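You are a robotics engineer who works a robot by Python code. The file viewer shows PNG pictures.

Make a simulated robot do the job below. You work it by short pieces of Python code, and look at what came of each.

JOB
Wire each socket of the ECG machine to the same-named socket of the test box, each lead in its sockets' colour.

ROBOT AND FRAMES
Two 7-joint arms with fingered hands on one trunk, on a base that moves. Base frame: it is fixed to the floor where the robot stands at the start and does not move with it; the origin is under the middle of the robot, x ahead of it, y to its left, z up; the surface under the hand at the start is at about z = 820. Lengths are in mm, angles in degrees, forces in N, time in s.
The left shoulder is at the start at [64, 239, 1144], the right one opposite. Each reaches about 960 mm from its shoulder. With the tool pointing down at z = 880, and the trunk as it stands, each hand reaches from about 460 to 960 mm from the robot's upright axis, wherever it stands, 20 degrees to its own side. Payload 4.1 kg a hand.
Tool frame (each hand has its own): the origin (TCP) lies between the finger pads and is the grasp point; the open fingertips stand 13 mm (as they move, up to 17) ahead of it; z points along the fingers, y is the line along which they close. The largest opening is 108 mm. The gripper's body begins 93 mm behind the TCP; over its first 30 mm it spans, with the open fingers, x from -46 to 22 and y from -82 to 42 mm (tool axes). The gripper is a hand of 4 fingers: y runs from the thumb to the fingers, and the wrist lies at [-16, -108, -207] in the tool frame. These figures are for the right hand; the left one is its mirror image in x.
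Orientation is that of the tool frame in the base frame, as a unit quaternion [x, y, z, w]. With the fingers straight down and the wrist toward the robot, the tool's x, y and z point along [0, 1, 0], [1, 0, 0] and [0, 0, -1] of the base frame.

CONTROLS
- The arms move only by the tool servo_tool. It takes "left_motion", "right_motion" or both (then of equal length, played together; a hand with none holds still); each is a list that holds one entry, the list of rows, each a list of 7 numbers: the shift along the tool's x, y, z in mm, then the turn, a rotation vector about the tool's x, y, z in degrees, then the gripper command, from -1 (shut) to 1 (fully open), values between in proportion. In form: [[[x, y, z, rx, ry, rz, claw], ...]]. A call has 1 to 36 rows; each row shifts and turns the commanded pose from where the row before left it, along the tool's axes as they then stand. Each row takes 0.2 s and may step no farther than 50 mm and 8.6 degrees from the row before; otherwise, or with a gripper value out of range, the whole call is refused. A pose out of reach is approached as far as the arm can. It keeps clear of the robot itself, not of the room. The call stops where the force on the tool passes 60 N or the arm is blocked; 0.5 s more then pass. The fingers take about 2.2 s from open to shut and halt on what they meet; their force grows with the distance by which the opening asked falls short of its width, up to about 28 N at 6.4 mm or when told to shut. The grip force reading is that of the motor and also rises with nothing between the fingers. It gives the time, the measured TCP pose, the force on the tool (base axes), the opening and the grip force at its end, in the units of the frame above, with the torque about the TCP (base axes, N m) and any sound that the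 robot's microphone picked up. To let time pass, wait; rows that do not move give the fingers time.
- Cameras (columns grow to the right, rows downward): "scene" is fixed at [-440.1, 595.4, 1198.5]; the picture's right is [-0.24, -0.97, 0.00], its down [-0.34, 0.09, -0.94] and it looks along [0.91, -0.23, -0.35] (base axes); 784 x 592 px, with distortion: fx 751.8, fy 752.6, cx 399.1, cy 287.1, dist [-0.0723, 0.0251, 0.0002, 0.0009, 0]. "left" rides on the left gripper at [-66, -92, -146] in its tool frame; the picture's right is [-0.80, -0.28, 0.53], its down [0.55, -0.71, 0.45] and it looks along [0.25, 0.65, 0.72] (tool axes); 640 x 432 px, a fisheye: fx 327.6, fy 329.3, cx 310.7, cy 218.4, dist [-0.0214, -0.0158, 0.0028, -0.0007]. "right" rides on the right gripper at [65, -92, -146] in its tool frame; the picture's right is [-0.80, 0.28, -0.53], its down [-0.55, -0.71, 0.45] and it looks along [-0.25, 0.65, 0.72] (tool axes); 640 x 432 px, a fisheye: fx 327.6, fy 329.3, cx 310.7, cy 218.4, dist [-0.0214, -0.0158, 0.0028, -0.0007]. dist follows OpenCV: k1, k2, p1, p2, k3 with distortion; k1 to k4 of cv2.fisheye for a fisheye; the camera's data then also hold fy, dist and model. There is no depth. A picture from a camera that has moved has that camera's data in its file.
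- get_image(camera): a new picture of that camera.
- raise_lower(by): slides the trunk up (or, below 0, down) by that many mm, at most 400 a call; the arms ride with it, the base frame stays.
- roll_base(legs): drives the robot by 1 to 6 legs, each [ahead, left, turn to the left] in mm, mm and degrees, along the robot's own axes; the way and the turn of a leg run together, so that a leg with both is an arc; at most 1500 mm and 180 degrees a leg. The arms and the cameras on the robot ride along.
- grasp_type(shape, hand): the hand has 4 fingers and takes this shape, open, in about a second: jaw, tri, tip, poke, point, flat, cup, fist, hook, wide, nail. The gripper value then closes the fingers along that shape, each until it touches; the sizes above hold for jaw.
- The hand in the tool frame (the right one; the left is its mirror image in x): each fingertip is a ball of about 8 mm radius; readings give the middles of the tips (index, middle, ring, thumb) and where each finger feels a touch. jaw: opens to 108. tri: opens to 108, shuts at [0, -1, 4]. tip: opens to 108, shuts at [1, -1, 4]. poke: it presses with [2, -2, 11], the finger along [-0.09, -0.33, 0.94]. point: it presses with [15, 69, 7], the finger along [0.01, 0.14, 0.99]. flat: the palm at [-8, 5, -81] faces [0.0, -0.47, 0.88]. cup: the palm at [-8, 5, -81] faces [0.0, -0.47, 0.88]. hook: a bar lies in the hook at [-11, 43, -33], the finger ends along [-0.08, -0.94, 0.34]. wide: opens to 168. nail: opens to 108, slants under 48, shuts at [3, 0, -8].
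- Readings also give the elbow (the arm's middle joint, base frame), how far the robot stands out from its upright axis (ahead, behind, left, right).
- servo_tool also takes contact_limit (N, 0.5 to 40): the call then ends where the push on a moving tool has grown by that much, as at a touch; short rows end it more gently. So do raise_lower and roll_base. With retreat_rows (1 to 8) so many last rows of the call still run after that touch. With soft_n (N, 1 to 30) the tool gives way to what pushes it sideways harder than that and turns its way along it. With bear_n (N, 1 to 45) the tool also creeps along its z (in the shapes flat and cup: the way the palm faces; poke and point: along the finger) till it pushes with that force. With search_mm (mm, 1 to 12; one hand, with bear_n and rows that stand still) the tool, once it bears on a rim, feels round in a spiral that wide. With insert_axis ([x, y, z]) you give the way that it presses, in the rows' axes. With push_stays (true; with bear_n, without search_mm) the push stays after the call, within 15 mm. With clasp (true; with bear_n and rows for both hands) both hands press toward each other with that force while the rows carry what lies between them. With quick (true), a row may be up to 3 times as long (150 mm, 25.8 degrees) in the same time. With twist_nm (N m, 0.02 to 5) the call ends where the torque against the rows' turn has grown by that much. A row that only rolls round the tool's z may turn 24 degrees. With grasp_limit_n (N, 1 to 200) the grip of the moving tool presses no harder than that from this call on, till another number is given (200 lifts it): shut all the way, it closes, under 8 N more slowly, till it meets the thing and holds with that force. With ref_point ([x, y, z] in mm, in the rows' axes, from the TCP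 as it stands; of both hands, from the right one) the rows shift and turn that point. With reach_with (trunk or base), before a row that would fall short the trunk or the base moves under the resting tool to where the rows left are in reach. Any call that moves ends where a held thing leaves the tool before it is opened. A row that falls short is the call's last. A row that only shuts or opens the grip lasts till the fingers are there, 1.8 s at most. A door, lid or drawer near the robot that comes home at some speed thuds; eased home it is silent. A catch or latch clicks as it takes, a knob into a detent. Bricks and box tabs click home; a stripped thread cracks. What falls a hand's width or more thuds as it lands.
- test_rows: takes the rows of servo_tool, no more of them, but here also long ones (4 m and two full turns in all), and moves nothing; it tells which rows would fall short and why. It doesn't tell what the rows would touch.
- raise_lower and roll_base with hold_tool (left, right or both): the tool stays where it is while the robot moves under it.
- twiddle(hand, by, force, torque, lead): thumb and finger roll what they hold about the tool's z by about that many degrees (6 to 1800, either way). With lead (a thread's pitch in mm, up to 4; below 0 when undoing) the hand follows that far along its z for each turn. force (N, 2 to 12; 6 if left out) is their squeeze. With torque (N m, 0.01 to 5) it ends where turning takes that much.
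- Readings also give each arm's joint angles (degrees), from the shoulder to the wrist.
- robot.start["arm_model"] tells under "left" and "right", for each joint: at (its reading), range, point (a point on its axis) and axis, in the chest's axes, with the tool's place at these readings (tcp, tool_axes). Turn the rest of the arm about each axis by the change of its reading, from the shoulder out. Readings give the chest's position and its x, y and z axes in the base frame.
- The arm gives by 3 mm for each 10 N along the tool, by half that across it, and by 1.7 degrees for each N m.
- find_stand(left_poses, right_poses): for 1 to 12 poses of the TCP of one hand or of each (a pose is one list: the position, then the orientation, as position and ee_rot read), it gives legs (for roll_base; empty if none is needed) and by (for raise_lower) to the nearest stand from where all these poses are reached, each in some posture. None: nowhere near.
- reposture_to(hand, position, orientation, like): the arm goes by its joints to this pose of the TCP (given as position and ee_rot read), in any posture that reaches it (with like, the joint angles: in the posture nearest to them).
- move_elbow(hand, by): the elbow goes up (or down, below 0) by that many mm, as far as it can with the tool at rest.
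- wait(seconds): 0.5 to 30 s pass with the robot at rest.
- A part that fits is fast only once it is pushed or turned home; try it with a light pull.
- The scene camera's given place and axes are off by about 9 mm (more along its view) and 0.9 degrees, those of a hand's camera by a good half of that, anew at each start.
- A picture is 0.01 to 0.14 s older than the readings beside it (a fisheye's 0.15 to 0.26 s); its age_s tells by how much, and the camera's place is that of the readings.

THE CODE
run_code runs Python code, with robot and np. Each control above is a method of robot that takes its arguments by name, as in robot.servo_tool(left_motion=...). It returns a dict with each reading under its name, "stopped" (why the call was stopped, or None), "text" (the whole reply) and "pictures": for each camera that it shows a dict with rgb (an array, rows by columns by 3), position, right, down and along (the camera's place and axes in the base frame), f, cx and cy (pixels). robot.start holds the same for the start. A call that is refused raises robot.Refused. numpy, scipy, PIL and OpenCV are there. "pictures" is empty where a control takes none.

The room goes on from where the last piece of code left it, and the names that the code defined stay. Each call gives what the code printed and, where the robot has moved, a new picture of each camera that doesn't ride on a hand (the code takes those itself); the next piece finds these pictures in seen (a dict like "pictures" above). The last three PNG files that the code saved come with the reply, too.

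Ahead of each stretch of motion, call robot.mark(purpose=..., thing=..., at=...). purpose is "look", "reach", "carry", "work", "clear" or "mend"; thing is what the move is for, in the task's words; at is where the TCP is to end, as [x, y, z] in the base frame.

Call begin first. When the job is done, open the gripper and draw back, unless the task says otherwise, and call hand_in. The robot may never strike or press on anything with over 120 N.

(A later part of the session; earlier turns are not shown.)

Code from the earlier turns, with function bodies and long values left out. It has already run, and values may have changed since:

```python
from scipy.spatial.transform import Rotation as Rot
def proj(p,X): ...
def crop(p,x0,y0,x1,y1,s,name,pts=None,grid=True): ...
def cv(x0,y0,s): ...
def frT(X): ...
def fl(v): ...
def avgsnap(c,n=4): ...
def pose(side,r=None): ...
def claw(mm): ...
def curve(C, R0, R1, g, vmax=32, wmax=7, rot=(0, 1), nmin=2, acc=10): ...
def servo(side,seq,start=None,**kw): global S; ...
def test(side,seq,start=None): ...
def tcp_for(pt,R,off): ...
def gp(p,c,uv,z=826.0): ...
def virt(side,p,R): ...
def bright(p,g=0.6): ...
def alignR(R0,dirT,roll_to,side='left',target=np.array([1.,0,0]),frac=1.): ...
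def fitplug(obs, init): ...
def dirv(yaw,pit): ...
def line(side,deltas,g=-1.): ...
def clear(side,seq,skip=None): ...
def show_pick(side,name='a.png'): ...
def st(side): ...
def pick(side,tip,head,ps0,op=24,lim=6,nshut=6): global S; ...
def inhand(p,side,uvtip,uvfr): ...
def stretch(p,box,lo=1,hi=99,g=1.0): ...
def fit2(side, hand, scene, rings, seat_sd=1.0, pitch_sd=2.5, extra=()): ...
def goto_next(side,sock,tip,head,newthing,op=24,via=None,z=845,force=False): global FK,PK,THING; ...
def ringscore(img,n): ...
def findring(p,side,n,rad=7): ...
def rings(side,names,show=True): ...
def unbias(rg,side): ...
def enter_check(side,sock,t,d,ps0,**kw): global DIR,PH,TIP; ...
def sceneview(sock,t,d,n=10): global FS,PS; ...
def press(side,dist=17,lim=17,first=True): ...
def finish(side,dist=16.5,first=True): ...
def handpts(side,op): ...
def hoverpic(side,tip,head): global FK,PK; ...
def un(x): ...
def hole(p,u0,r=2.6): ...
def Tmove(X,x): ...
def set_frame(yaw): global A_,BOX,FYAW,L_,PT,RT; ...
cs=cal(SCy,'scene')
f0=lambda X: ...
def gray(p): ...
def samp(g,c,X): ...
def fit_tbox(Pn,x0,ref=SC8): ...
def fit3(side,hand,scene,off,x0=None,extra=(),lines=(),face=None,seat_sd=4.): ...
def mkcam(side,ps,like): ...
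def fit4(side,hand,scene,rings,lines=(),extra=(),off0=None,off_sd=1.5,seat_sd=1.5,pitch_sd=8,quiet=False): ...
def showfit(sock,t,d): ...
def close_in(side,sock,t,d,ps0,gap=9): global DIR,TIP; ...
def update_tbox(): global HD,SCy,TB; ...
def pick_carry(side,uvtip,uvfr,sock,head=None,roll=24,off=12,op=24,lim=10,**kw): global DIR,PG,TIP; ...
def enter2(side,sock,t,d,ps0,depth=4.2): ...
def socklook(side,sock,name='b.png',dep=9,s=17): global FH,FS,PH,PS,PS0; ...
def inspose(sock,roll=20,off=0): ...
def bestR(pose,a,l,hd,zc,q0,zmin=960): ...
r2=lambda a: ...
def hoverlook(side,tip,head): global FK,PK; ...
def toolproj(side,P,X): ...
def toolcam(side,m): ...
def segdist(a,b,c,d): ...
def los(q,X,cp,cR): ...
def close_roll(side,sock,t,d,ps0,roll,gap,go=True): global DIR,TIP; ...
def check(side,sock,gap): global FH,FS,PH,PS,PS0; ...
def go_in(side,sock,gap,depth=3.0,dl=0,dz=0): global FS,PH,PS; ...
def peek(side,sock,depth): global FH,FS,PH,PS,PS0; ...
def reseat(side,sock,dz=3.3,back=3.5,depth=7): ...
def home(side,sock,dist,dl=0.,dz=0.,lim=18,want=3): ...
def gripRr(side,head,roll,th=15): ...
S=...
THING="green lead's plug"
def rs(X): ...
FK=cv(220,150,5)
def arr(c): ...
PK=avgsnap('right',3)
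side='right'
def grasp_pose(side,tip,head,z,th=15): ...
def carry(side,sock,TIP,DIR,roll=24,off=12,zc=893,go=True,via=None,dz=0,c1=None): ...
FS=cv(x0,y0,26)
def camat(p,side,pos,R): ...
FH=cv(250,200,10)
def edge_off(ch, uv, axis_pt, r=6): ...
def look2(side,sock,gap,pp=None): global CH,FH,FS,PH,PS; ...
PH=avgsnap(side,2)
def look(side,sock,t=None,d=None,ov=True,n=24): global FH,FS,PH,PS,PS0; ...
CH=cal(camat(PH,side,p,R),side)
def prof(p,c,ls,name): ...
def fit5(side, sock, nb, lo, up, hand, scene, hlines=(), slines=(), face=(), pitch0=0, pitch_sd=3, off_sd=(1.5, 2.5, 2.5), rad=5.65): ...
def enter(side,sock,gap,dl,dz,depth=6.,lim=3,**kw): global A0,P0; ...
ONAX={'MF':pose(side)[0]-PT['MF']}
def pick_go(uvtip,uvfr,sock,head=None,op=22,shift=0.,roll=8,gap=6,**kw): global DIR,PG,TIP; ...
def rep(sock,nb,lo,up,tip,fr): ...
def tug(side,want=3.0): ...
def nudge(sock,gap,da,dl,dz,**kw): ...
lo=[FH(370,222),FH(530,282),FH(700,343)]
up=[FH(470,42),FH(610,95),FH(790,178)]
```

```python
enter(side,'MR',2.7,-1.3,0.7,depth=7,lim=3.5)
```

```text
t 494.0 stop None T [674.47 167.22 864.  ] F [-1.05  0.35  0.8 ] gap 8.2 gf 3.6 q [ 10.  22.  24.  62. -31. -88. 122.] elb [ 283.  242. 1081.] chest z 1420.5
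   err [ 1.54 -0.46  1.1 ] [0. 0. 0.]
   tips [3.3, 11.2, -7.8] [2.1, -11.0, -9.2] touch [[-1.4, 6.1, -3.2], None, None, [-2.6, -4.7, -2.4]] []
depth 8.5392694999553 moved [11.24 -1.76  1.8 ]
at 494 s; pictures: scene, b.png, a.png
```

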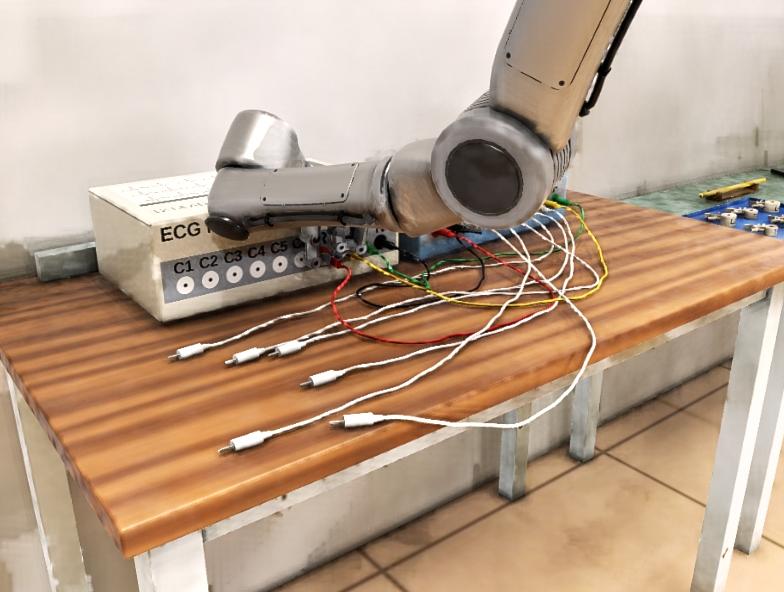

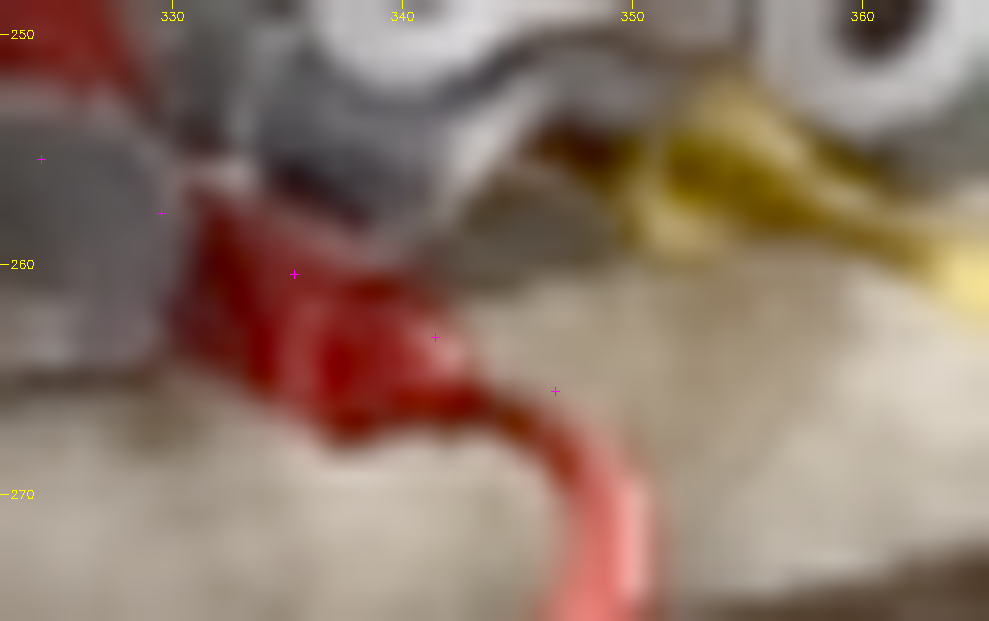

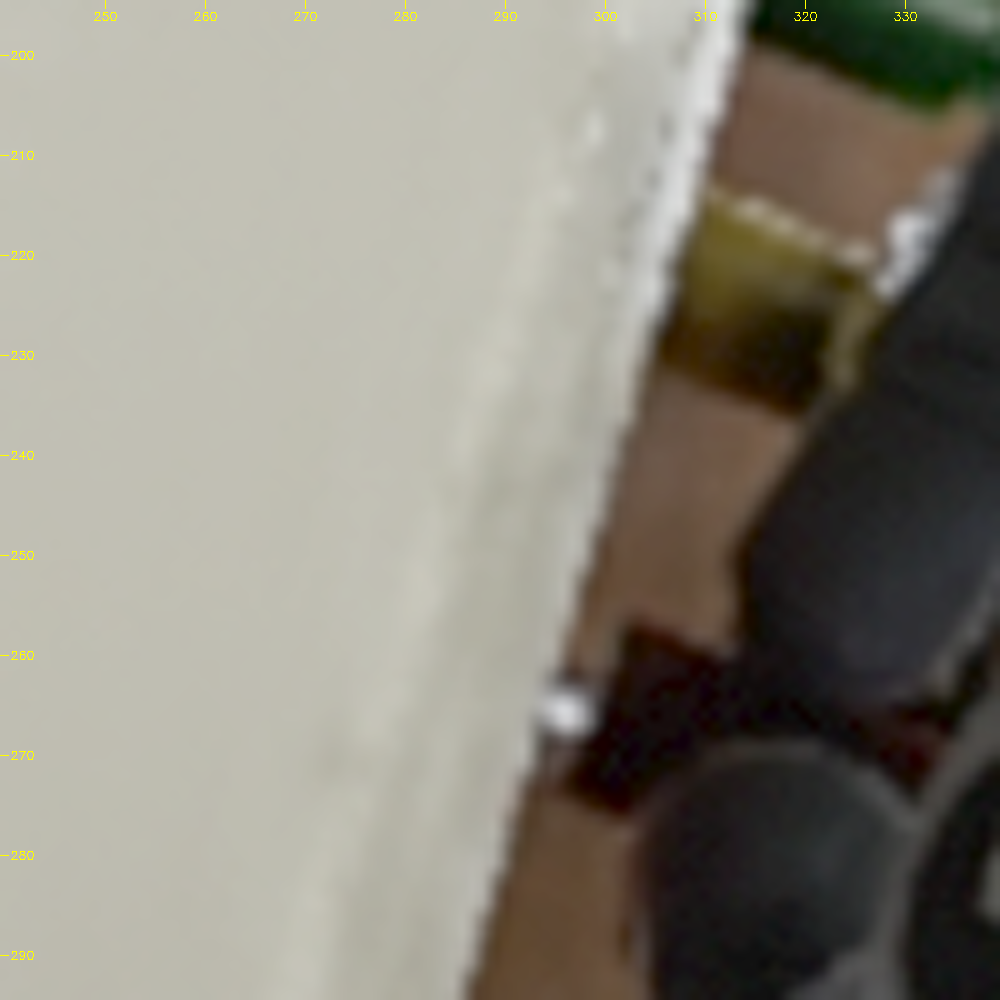

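```python
lo=[FH(675,375),FH(730,393),FH(790,415)];up=[FH(715,188),FH(790,213),FH(860,245)]
rep('MR','ML',lo,up,FH(560,712),FH(595,712))
print([edge_off(CH,FH(*u),PT['MR']) for u in [(628,626),(730,658),(562,790),(630,815)]])
PS=avgsnap('scene',50)
g=PS['rgb'].astype(float);lum=g.mean(2);rd=(g[...,0]-g[...,1])
print('x  ',np.arange(328,350))
for y in range(253,271):print(y,lum[y,328:350].round().astype(int))
for x in range(329,348):
    w=np.clip(rd[254:272,x]-12,0,None);print(x,round((w*np.arange(254,272)).sum()/w.sum(),2),end='; ')
print(proj(cs,frT([PT['MR']+[1-s,0,0] for s in (0,1,14.7,42.5,57.5)])))
crop(bright(PH,.4),280,240,345,295,15,'a.png');
```

```text
nb [ 6.37  6.14  6.02 -5.5  -5.82 -5.62] centre 0.26 pin tip 2.28 front 1.58 dir [ 0.    0.77 -0.64] A 689.0 687.1 px [295.55 265.75] [299.05 265.75] TCP-socket [-25.07   0.21  -4.27]
[(np.float64(-3.32), array([ 0.  ,  0.75, -0.66]), np.float64(686.6)), (np.float64(-3.71), array([ 0.  ,  0.75, -0.66]), np.float64(680.4)), (np.float64(6.57), array([ 0.  ,  0.78, -0.62]), np.float64(687.7)), (np.float64(6.53), array([ 0.  ,  0.78, -0.62]), np.float64(683.8))]
x   [328 329 330 331 332 333 334 335 336 337 338 339 340 341 342 343 344 345 346 347 348 349]
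253 [ 33  20  30  24  26  50  43  38  41  52  45  49  53  52  42  53  82 102  74  43  44  56]
254 [ 45  27  23  14  23  56  33  31  35  49  54  55  56  58  80 118 136  94  35  14  18  26]
255 [ 37  50  32  17  22  43  25  24  25  31  34  45  58  65  95 146 125  50  15   9   6   8]
256 [ 32  42  51  49  67  83  27   7  10  21  22  27  40  49  87 119  59  44  39  24  12  13]
257 [36 37 50 25 34 51 28 12  9 11 20 28 32 40 73 51 25 24 28 32 29 25]
258 [37 38 41 25 15 25 28 34 28 22 16 31 42 49 55 25 22 25 27 28 30 37]
259 [40 40 33 18 11 17 26 34 45 52 42 49 46 34 32 31 29 30 30 30 28 32]
260 [39 38 32 12 10 14 22 28 32 40 45 44 34 25 28 34 35 35 36 36 34 45]
261 [41 36 26 11 10 13 21 27 29 28 20 17 19 24 29 32 34 44 69 77 73 73]
262 [ 44  38  17  14  14  14  20  29  42  32  26  27  33  32  44  70  82  85  99 106  96  89]
263 [ 48  46  20  14  15  16  19  33  39  29  27  28  42  72  74  83 104 102 101 101  99  96]
264 [ 46  32  23  18  15  17  19  37  38  24  25  29  38  63 105  84 107 105 101 100 100 103]
265 [ 23  24  39  39  33  24  20  38  42  26  26  30  35  47  52  46  77  86  98 102 102 105]
266 [ 46  39  43  53  61  56  42  46  37  27  27  27  24  25  22  18  26  41  67  93 109 107]
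267 [ 55  46  49  56  76  87  87  83  58  27  19  26  33  37  27  32  29  22  40  64  97 102]
268 [ 68  56  62  71  90 101 108 125 120  67  60  87 114 117  94 116 105  61  40  41  81 104]
269 [ 94  91  87  90 102 110 115 132 147 151 154 153 148 144 139 139 132 127  89  40  71 105]
270 [109 104  96  99 101 104 105 118 136 145 151 150 145 138 133 122 114 126 122  72  73 102]
329 265.7; 330 263.88; 331 262.03; 332 261.94; 333 262.29; 334 262.74; 335 263.27; 336 263.58; 337 263.81; 338 264.0; 339 264.15; 340 264.27; 341 264.51; 342 264.87; 343 265.41; 344 266.13; 345 266.45; 346 266.95; 347 267.93; [[321.53 254.2 ]
 [321.91 254.37]
 [327.24 256.77]
 [338.38 261.8 ]
 [344.58 264.6 ]]
at 494 s; pictures: a.png
```

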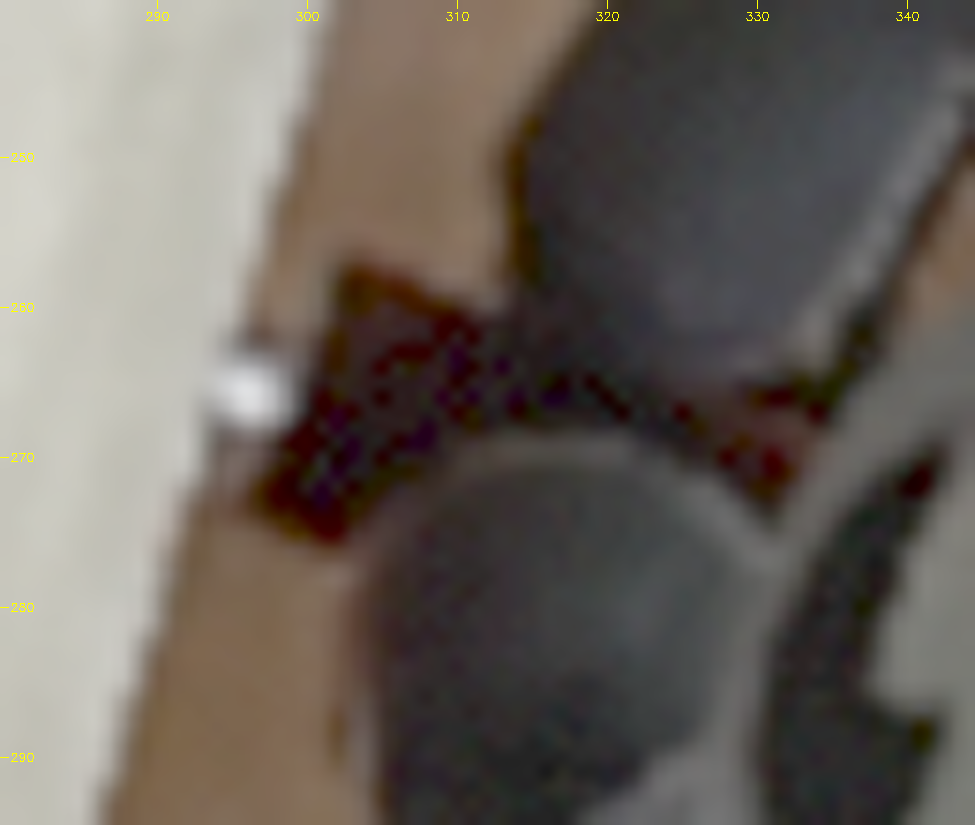

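```python
HS=[]
def keep(tag):
    HS.append((tag,pose(side),PS,PH,dict(S)))
keep('R blocked')
robot.mark(purpose="mend",thing=THING+", backed off the rim of socket R",at=fl(frT(pose(side)[0]+[-7,0,4])))
servo(side,line(side,[[-2.5,0,0],[-5.5,0,1.5],[-7,0,3.5],[-7,0,3.5]]),grasp_limit_n=10);st(side)
look2(side,'MR',5);keep('R back')
```

```text
t 495.4 stop None T [666.82 166.2  868.5 ] F [ 0.27 -0.12  0.7 ] gap 3.1 gf 4.2 q [  9.  21.  24.  64. -31. -89. 122.] elb [ 275.  238. 1075.] chest z 1420.5
   err [-0.65 -1.02  1.  ] [0. 0. 0.]
   tips [3.1, 10.6, -6.8] [2.1, -11.5, -7.3] touch [[1.6, 6.0, -2.7], None, None, [-3.1, -4.9, -1.1]] []
at 495 s; pictures: scene, b.png, a.png
```

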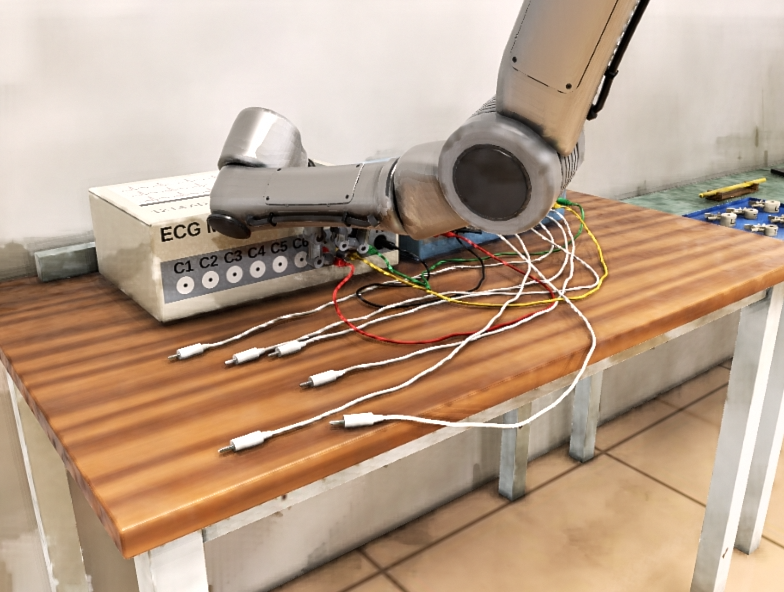

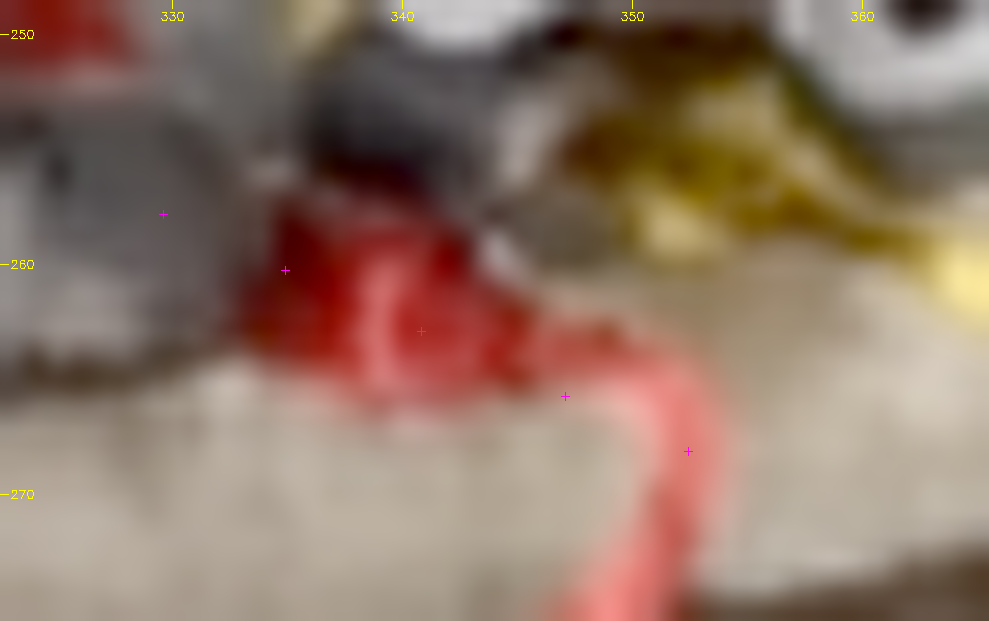

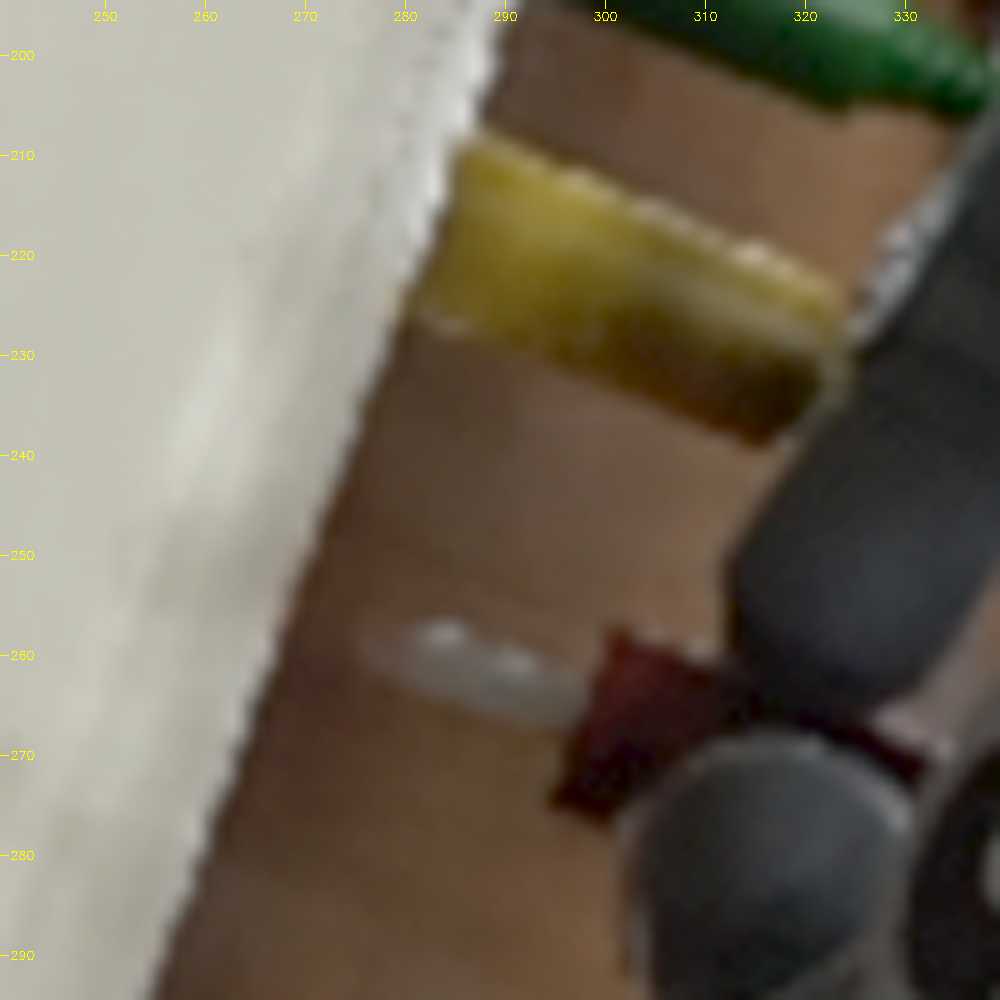

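```python
def setdown(tipn,head,s_pinch,z=825.5):
    p0,R0=pose(side)
    Rs=gripRr(side,head,0);ps=np.array(tipn,float)-dirv(head,0)*s_pinch;ps[2]=z
    seq=[(p0+[-4,0.5,0],R0,-1.),(p0+[-13,2,1],R0,-1.)]
    b=seq[-1][0]
    seq+=curve([b,b+[-45,18,5],ps+[0,-15,50],ps],R0,Rs,-1.,vmax=22,wmax=5.5,rot=(0.1,0.9),acc=7)
    cl=clear(side,seq);tx=test(side,seq).split('\n')[0];print(len(seq),cl,tx)
    if 'every row' not in tx or cl['plug'][0]<2:return
    robot.mark(purpose="mend",thing=THING+", laid on the table for a fresh grip",at=fl(frT(ps)))
    servo(side,seq,grasp_limit_n=5);st(side)
    p0,R0=pose(side);g=claw(22)
    tgt,Rp=grasp_pose(side,tipn,head,843)
    seq=[(p0,R0,g)]*3+[(p0+(tgt-p0)*f,R0,g) for f in (0.2,0.55,0.85,1)]
    servo(side,seq);st(side)
    hoverlook(side,tipn,head)
    crop(bright(PK,.7),180,170,420,380,4,'b.png')
setdown([601,305,825.6],62,27)
```

```text
18 {'box': (np.float64(26.2), 'tIP1', 0), 'plug': (np.float64(11.3), 'iDIP', 0, 'ML')} every row is in reach
t 499.5 stop None T [585.97 282.19 827.2 ] F [-0.13 -0.05  0.2 ] gap 3.5 gf 2.6 q [-15.  22.   6.  92. -10. -56.  84.] elb [ 162.  117. 1072.] chest z 1420.1
   err [-2.35  1.03  1.7 ] [0.31 0.16 0.37]
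   tips [3.1, 10.6, -6.8] [2.0, -10.2, -8.3] touch [[0.6, 6.2, -2.0], None, None, [-3.6, -5.1, -1.1]] []
t 502.2 stop None T [586.98 274.76 840.4 ] F [-0.53  0.78  0.4 ] gap 23.1 gf 0.1 q [-16.  23.   7.  95.  -9. -58.  83.] elb [ 162.  109. 1072.] chest z 1420.0
   err [ 1.35 -1.33 -2.6 ] [ 0.05 -0.09 -0.17]
   tips [1.6, 18.7, -7.2] [0.9, -19.9, -8.8] touch None []
at 502 s; pictures: scene, a.png, b.png
```

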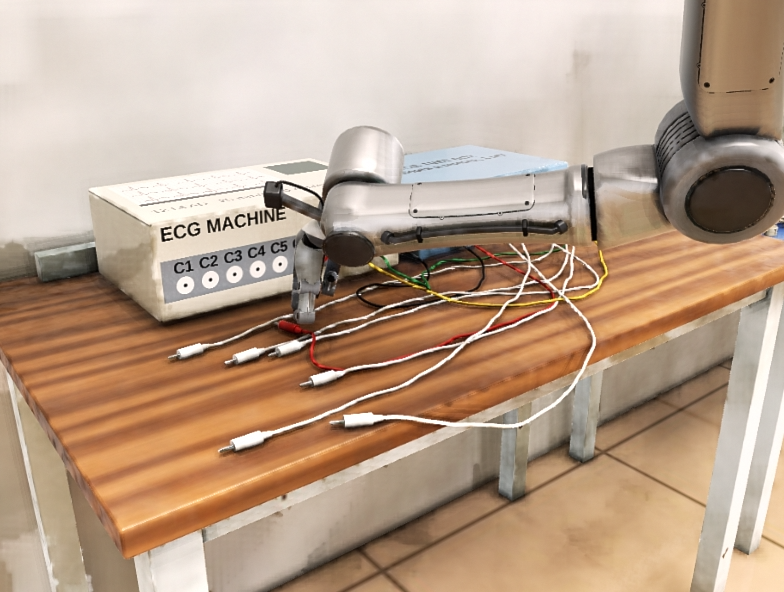

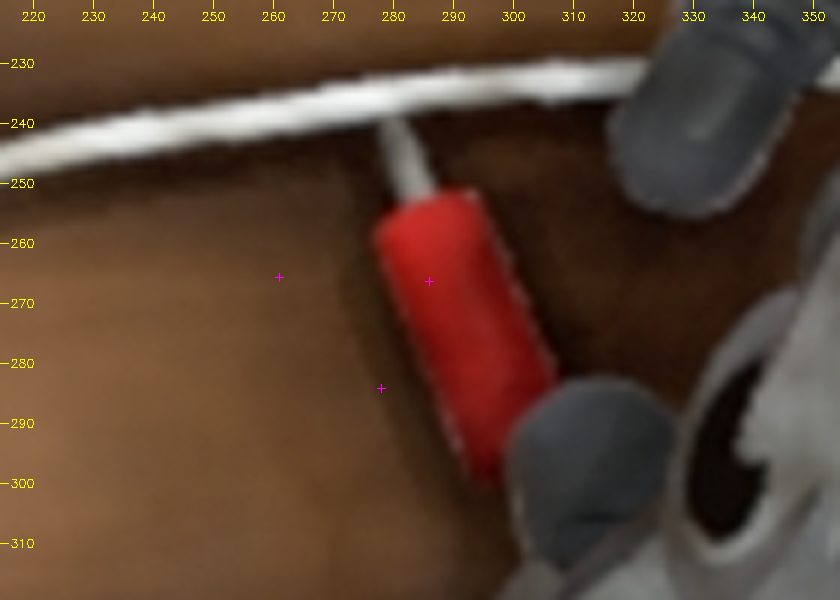

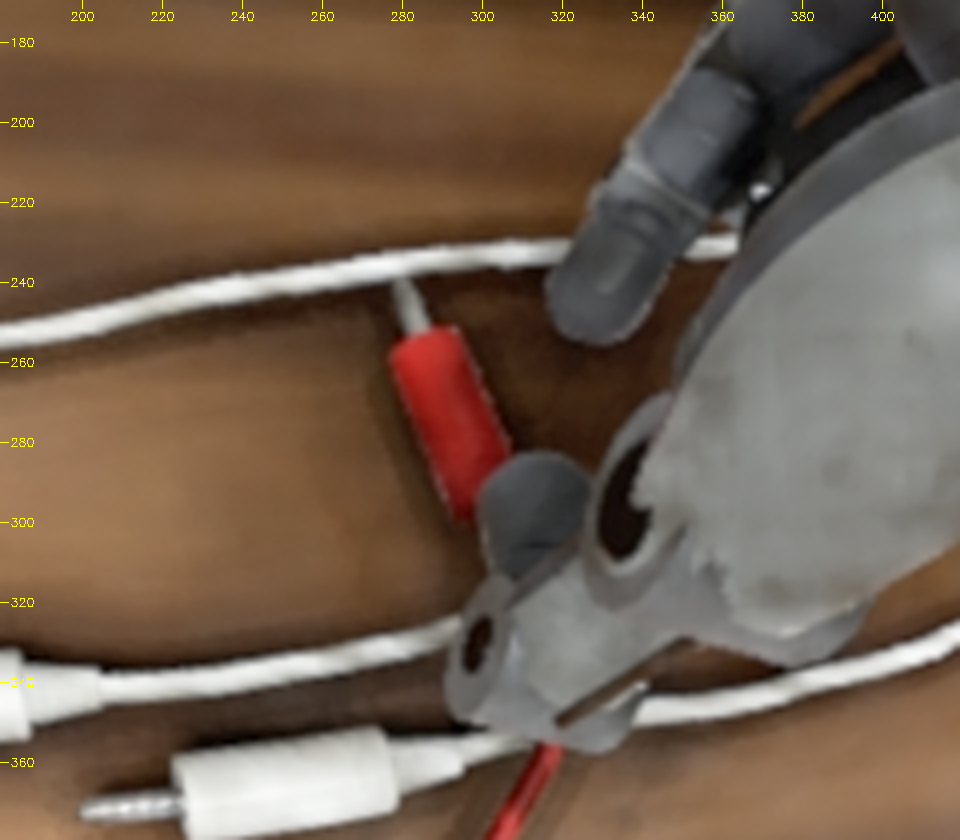

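```python
P=[gp(PK,side,FK(*uv),825.6) for uv in [(393,115),(425,213),(518,432)]];print(P,np.degrees(np.arctan2(*(P[1]-P[2])[[1,0]])))
for a,b in (((375,237),(472,475)),((475,190),(558,380))):
    e0,e1=gp(PK,side,FK(*a),825.6),gp(PK,side,FK(*b),825.6);print(e0,e1,np.degrees(np.arctan2(*(e0-e1)[[1,0]])))
F4=cv(180,170,4)
for uv in [(455,628),(300,668),(520,742),(700,706),(400,262),(550,760),(500,835)]:print(gp(PK,side,F4(*uv),821.2))
SCx=avgsnap('scene',10);crop(bright(SCx,.8),255,300,355,360,10,'b.png',pts=proj(cs,frT(P)));
```

```text
[array([620.53, 290.46, 825.6 ]), array([608.5 , 288.51, 825.6 ]), array([583.31, 282.33, 825.6 ])] 13.769774553268245
[605.62 294.33 825.6 ] [578.86 287.9  825.6 ] 13.52660636785116
[611.33 282.52 825.6 ] [588.92 277.03 825.6 ] 13.76224619208909
[562.82 289.16 821.2 ]
[558.11 312.83 821.2 ]
[544.61 282.31 821.2 ]
[546.61 252.52 821.2 ]
[626.1  288.99 821.2 ]
[541.38 278.27 821.2 ]
[531.19 287.74 821.2 ]
at 502 s; pictures: b.png
```

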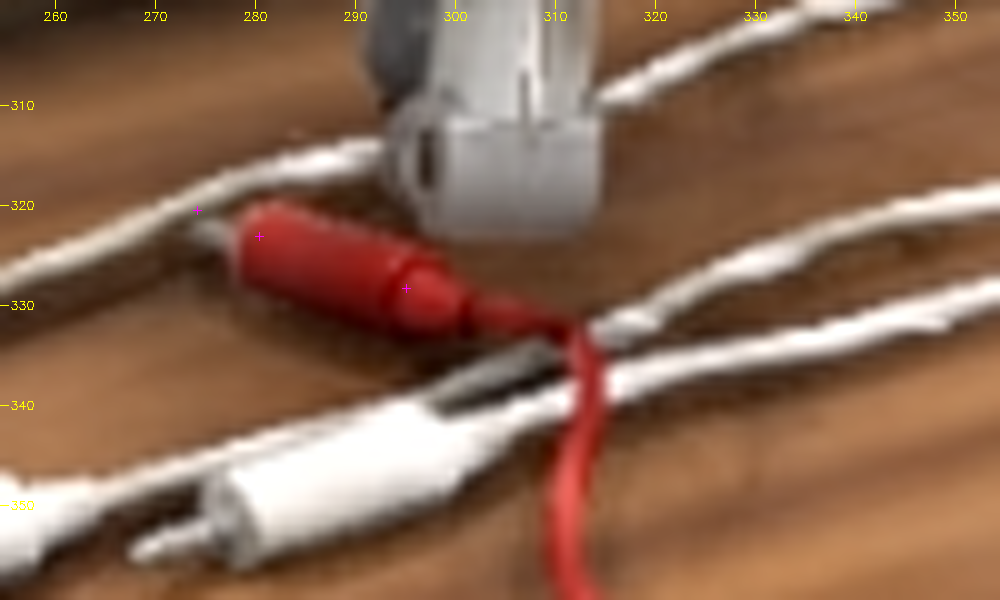

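```python
head=13.7;tipn=P[1]+dirv(head,0)*14.7
tgt,Rp=grasp_pose(side,tipn,head,843)
p0,R0=pose(side)
seq=curve([p0,(p0+tgt)/2+[0,0,5],tgt],R0,Rp,claw(23),vmax=20,wmax=7,acc=10)
print(len(seq),clear(side,seq),test(side,seq).split('\n')[0])
robot.mark(purpose="reach",thing=THING,at=fl(frT(tgt)))
servo(side,seq)
hoverlook(side,tipn,head)
```

```text
8 {'box': (np.float64(65.3), 'iPIP', 0), 'plug': (np.float64(97.6), 'rMCP', 0, 'ML')} every row is in reach
t 505.0 stop None T [592.37 285.83 843.4 ] F [-0.02  0.45 -0.6 ] gap 23.1 gf 0.0 q [  1.  12.  13.  83. -28. -88. 116.] elb [ 190.  239. 1047.] chest z 1419.5
   err [1.4 1.6 0.4] [-0.22  0.09  0.15]
at 505 s; pictures: scene, a.png
```

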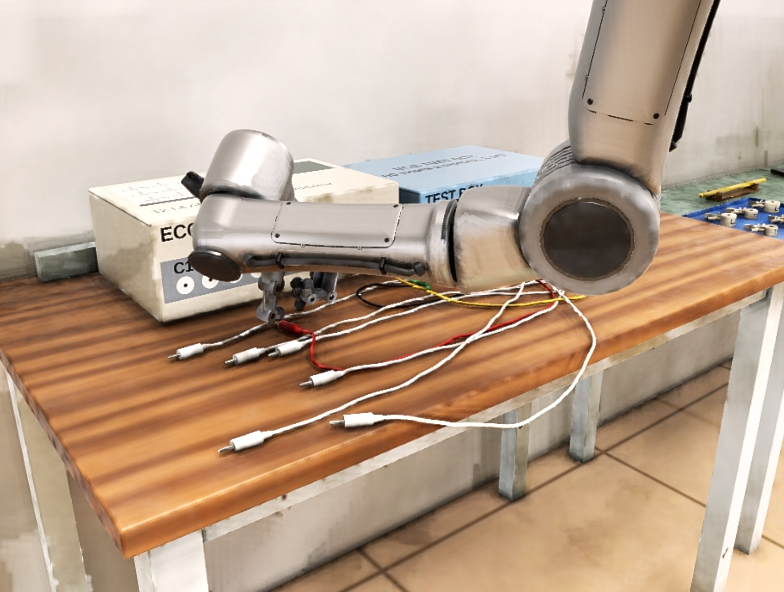

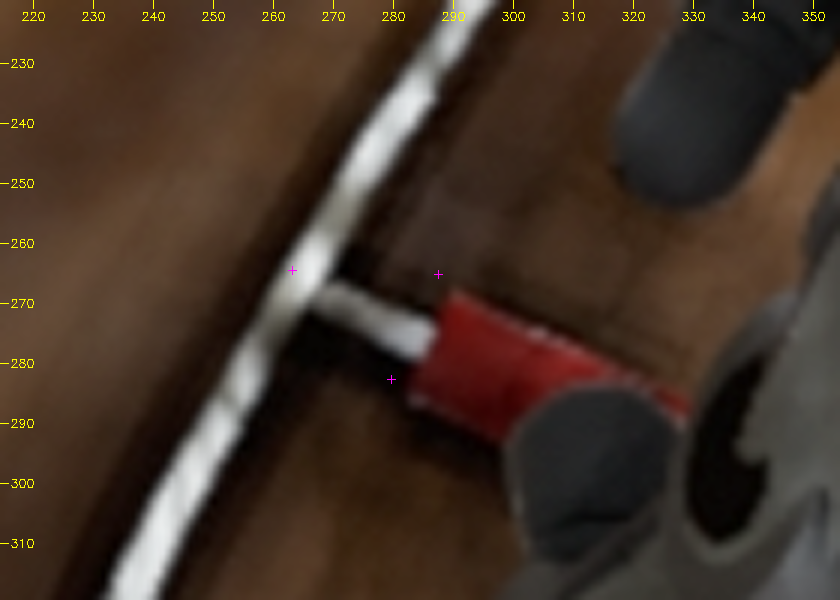

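```python
def carry(side,sock,TIP,DIR,roll=24,off=12,zc=893,go=True,via=None,dz=0,c1=None,bk=None,glim=None):
    p0,R0=pose(side)
    Ri=alignR(Rot.from_euler('z',-np.degrees(np.arctan2(*(R0@DIR)[[1,0]])),degrees=True).as_matrix()@R0,DIR,roll,side)
    tgt=tcp_for(PT[sock]-[off,0,-dz],Ri,TIP)
    sg=1 if side=='left' else -1
    if bk is None:bk=1. if p0[0]>630 else 0.
    seq=[(p0+[-0.8*bk,0,4],R0,-1.),(p0+[-2.5*bk,1*sg,12],R0,-1.),(p0+[-5*bk,3*sg,22],R0,-1.)]
    b=seq[-1][0]
    c1=np.array([b[0]-(45 if b[0]>600 else 0),b[1]+25*sg,zc+15]) if c1 is None else np.array(c1,float)
    c2=np.array([tgt[0]-70,tgt[1]-25*sg,zc+10]) if via is None else np.array(via,float)
    seq+=curve([b,c1,c2,tgt],R0,Ri,-1.,vmax=28,wmax=5.5,rot=(0.08,0.92),acc=7)
    cl=clear(side,seq);tx=test(side,seq).split('\n')[0];print(len(seq),cl,tx)
    if go and cl['box'][0]>0 and cl.get('plug',(9,))[0]>-2 and 'every row' in tx:
        robot.mark(purpose="carry",thing=THING+" to socket "+sock[1:]+" of the ECG machine",at=fl(frT(tgt)))
        servo(side,seq,**({'grasp_limit_n':glim} if glim else {}));st(side);return True
    return False
e0,e1=gp(PK,side,FK(455,290),825.6),gp(PK,side,FK(685,400),825.6);print(np.degrees(np.arctan2(*(e0-e1)[[1,0]])))
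pick_go(FK(315,293),FK(432,346),'MR',head=12.5,op=23,via=[590,175,885],c1=[565,265,890],bk=2.5,glim=8);keep('R check 2')
```

```text
11.764531881562664
[619.39 292.53 825.6 ] [606.5  289.36 825.6 ] 13.821852569087351
t 506.1 stop None T [589.37 283.21 820.4 ] F [-0.03 -0.31  2.6 ] gap 23.8 gf 0.1 q [  0.  13.  11.  79. -28. -86. 121.] elb [ 191.  235. 1047.] chest z 1419.3
   err [ 0.48 -2.24 -1.1 ] [-0.44 -0.07  0.22]
t 508.4 stop None T [588.57 283.13 819.8 ] F [-0.23  0.21  1.2 ] gap 8.6 gf 3.0 q [  1.  12.  12.  79. -28. -86. 121.] elb [ 194.  239. 1049.] chest z 1419.2
   tips [2.7, 11.5, -8.2] [2.0, -11.2, -9.4] touch [[2.0, 6.8, -5.8], None, None, [1.8, -5.2, -7.8]] []
13 {'box': (np.float64(27.6), 'tIP1', 12), 'plug': (np.float64(8.3), 'iDIP', 12, 'ML')} every row is in reach
t 512.1 stop None T [662.89 168.69 864.6 ] F [-0.5   0.11  0.1 ] gap 7.8 gf 3.3 q [  8.  22.  20.  66. -28. -90. 124.] elb [ 270.  229. 1077.] chest z 1420.2
   err [ 1.23  2.2  -0.34] [ 0.01 -0.1   0.37]
   tips [3.5, 11.7, -7.3] [2.1, -11.8, -9.1] touch [[3.5, 6.9, -6.8], None, None, [0.7, -4.9, -7.1]] []
at 512 s; pictures: scene, c.png, b.png, a.png
```

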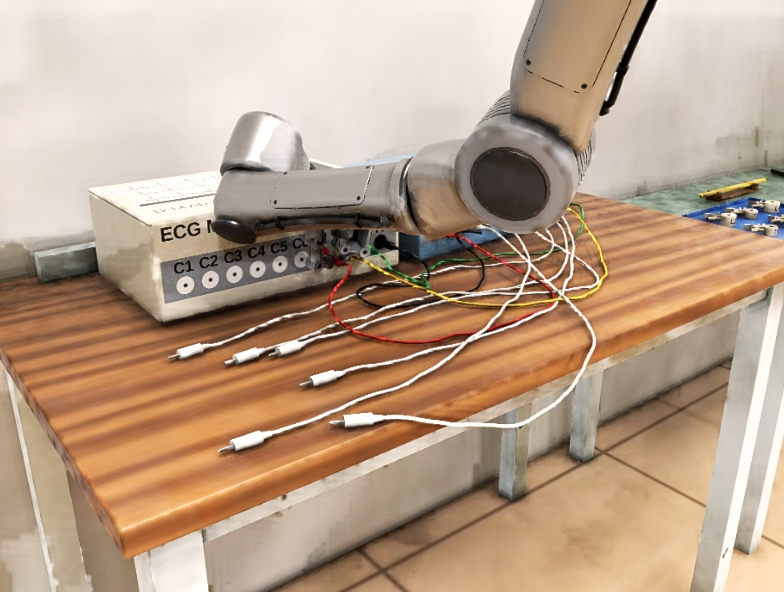

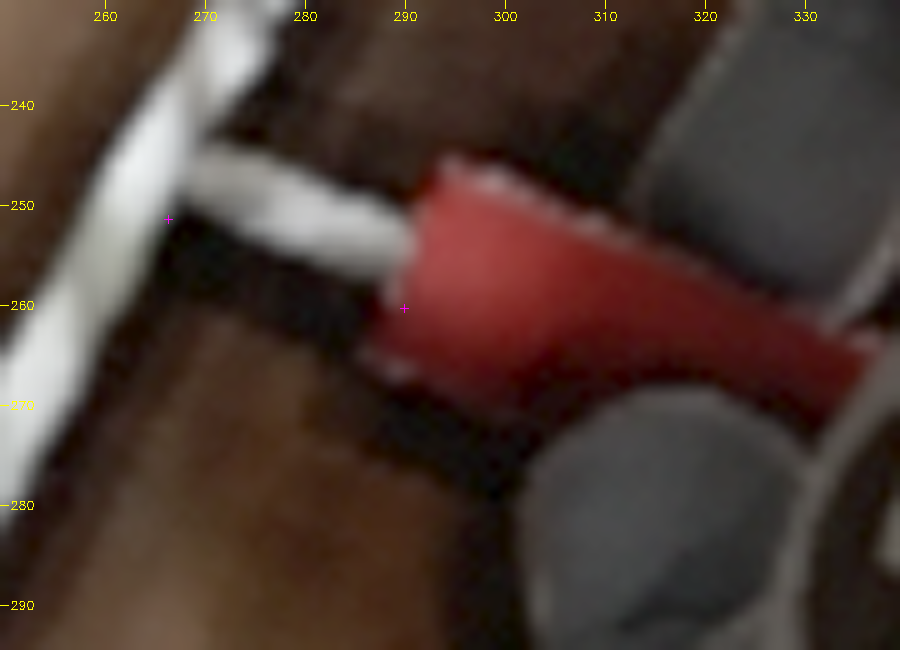

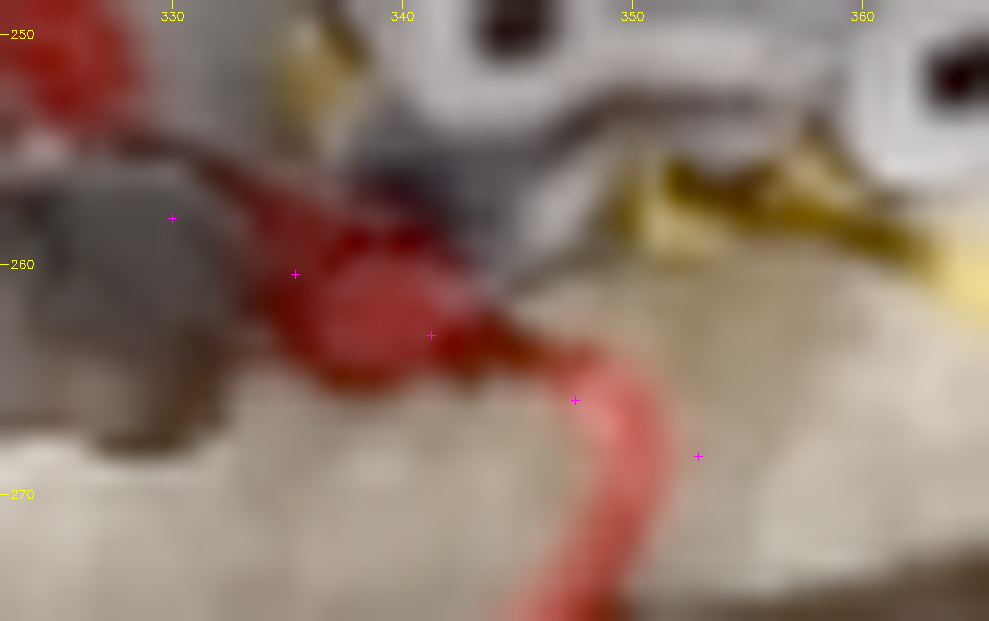

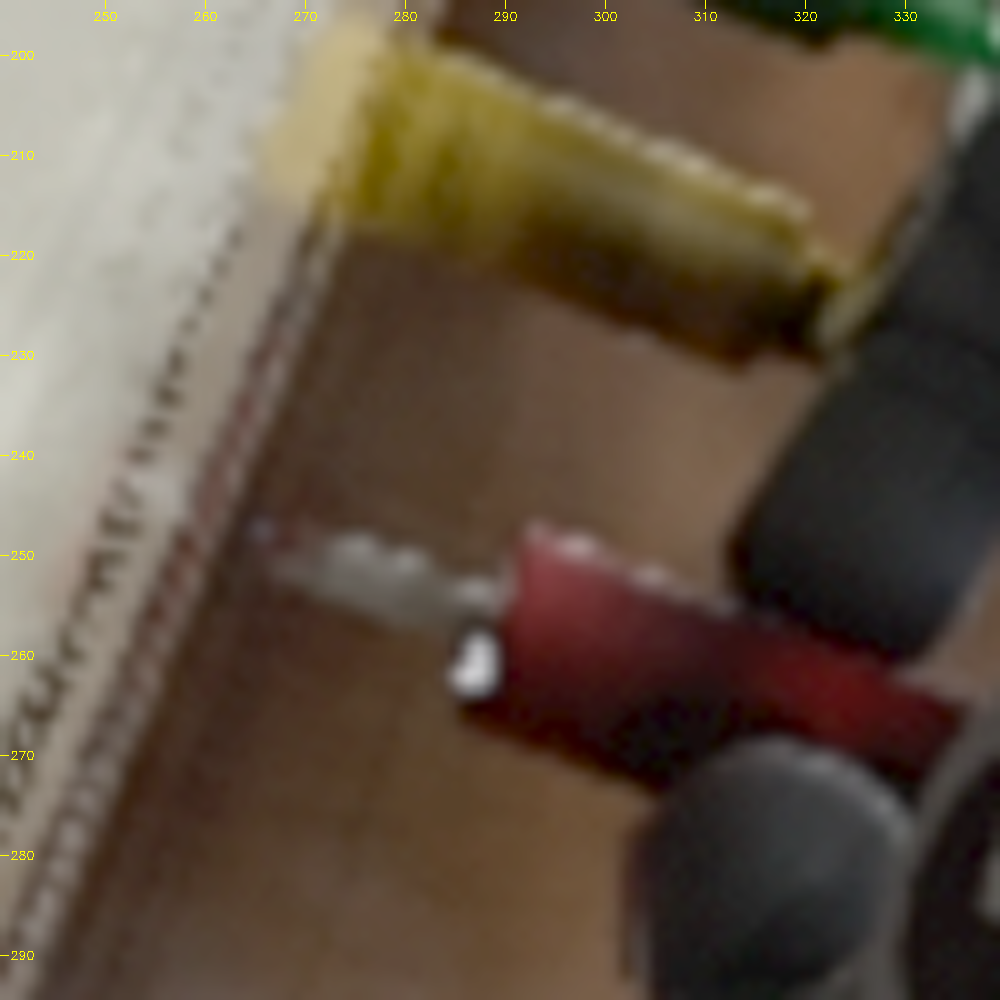

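```python
lo=[FH(380,232),FH(530,290),FH(700,357)];up=[FH(460,48),FH(610,110),FH(770,182)]
rep('MR','ML',lo,up,FH(252,533),FH(497,622))
robot.mark(purpose="work",thing=THING+" into socket R of the ECG machine",at=fl(frT(PT['MR']+ONAX['MF'])))
servo(side,line(side,[[0,0,0]]*3),grasp_limit_n=11);st(side)
look2(side,'MR',4);keep('R check 3')
```

```text
nb [ 5.71  5.49  5.33 -6.97 -6.98 -6.65] centre -0.68 pin tip 1.26 front 0.72 dir [ 0.    0.76 -0.65] A 696.8 682.2 px [264.75 247.85] [289.25 256.75] TCP-socket [-36.65   1.68  -3.67]
t 512.8 stop None T [662.76 168.64 864.6 ] F [ 0.16  1.35 -0.2 ] gap 6.8 gf 4.9 q [  8.  22.  20.  66. -28. -90. 124.] elb [ 270.  229. 1077.] chest z 1420.2
   err [-0.13 -0.05  0.  ] [0. 0. 0.]
   tips [2.3, 11.6, -7.6] [2.5, -11.1, -8.8] touch [[2.0, 7.0, -6.7], None, None, [1.5, -4.5, -7.8]] []
at 513 s; pictures: scene, b.png, a.png
```

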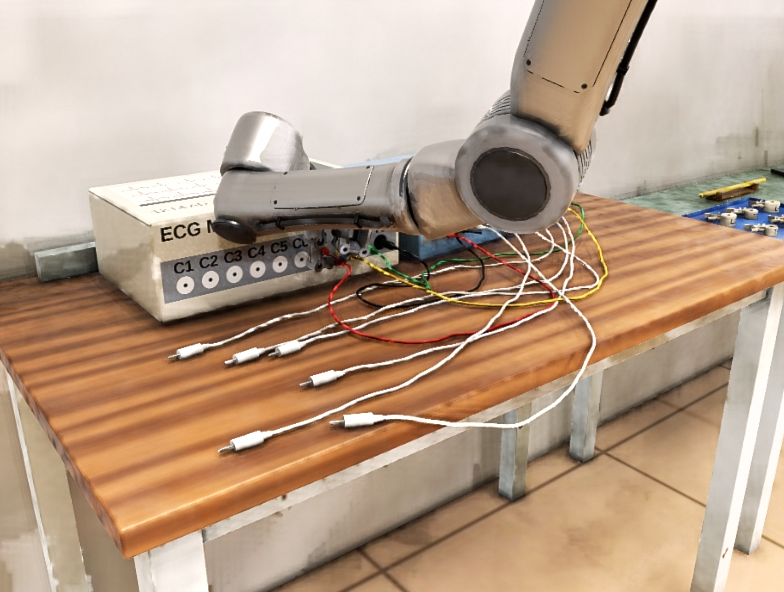

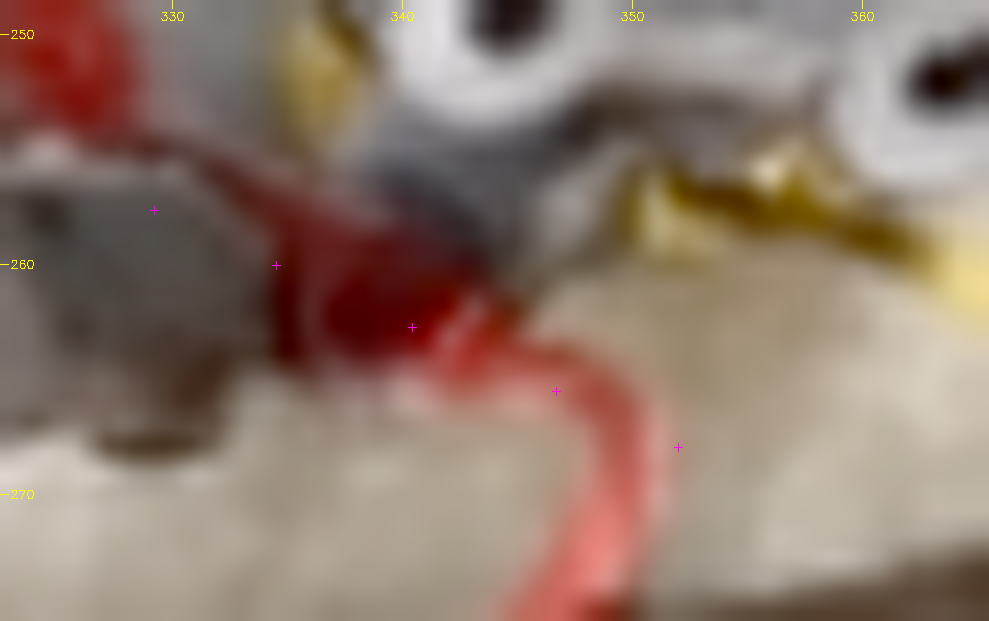

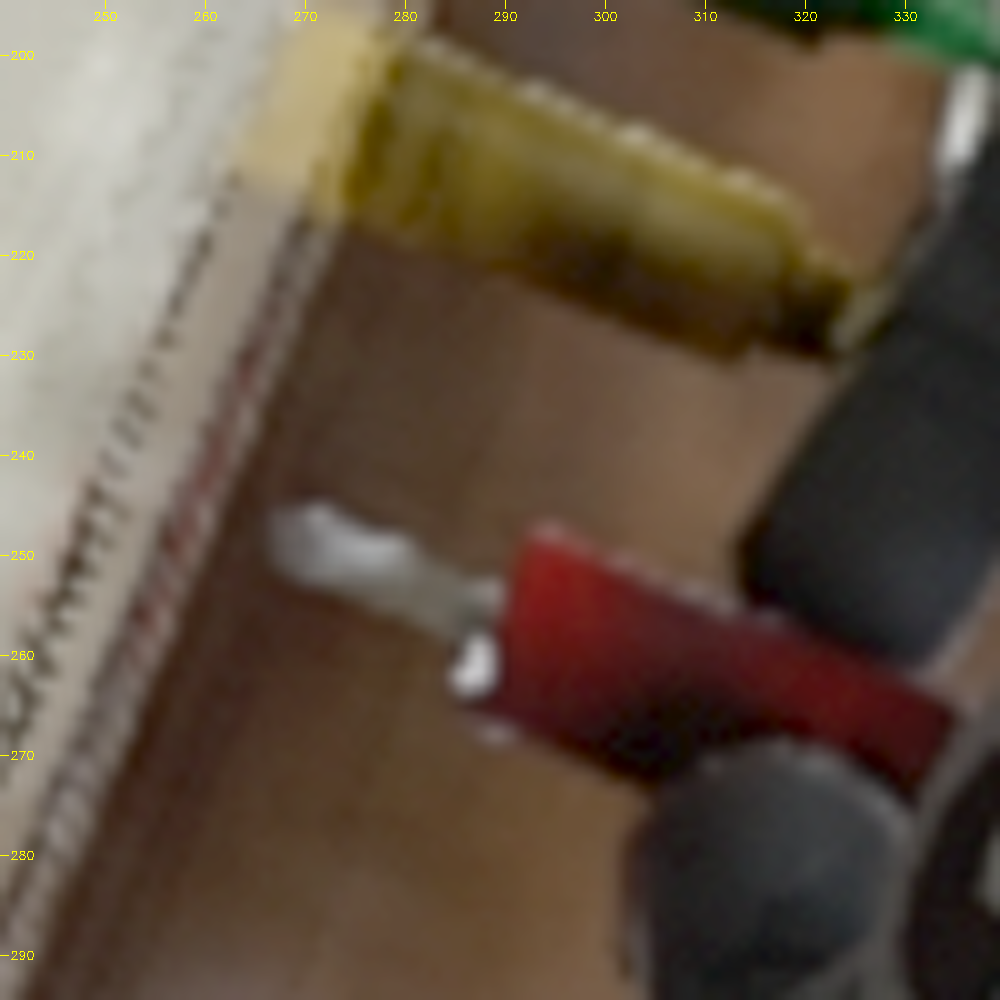

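```python
enter(side,'MR',3.6,0.3,0.9,depth=5,lim=2,grasp_limit_n=12);keep('R enter 2')
```

```text
t 514.5 stop None T [669.32 167.4  866.3 ] F [ 0.56 -0.46 -0.5 ] gap 6.2 gf 5.5 q [  8.  23.  20.  64. -28. -90. 124.] elb [ 279.  230. 1079.] chest z 1420.2
   err [-2.04 -1.53  0.8 ] [0. 0. 0.]
   tips [3.0, 11.8, -7.1] [2.5, -11.1, -8.8] touch [[1.7, 6.1, -7.3], None, None, [1.2, -5.3, -6.5]] []
depth 2.955663833077233 moved [ 6.56 -1.23  1.7 ]
at 515 s; pictures: scene, b.png, a.png
```

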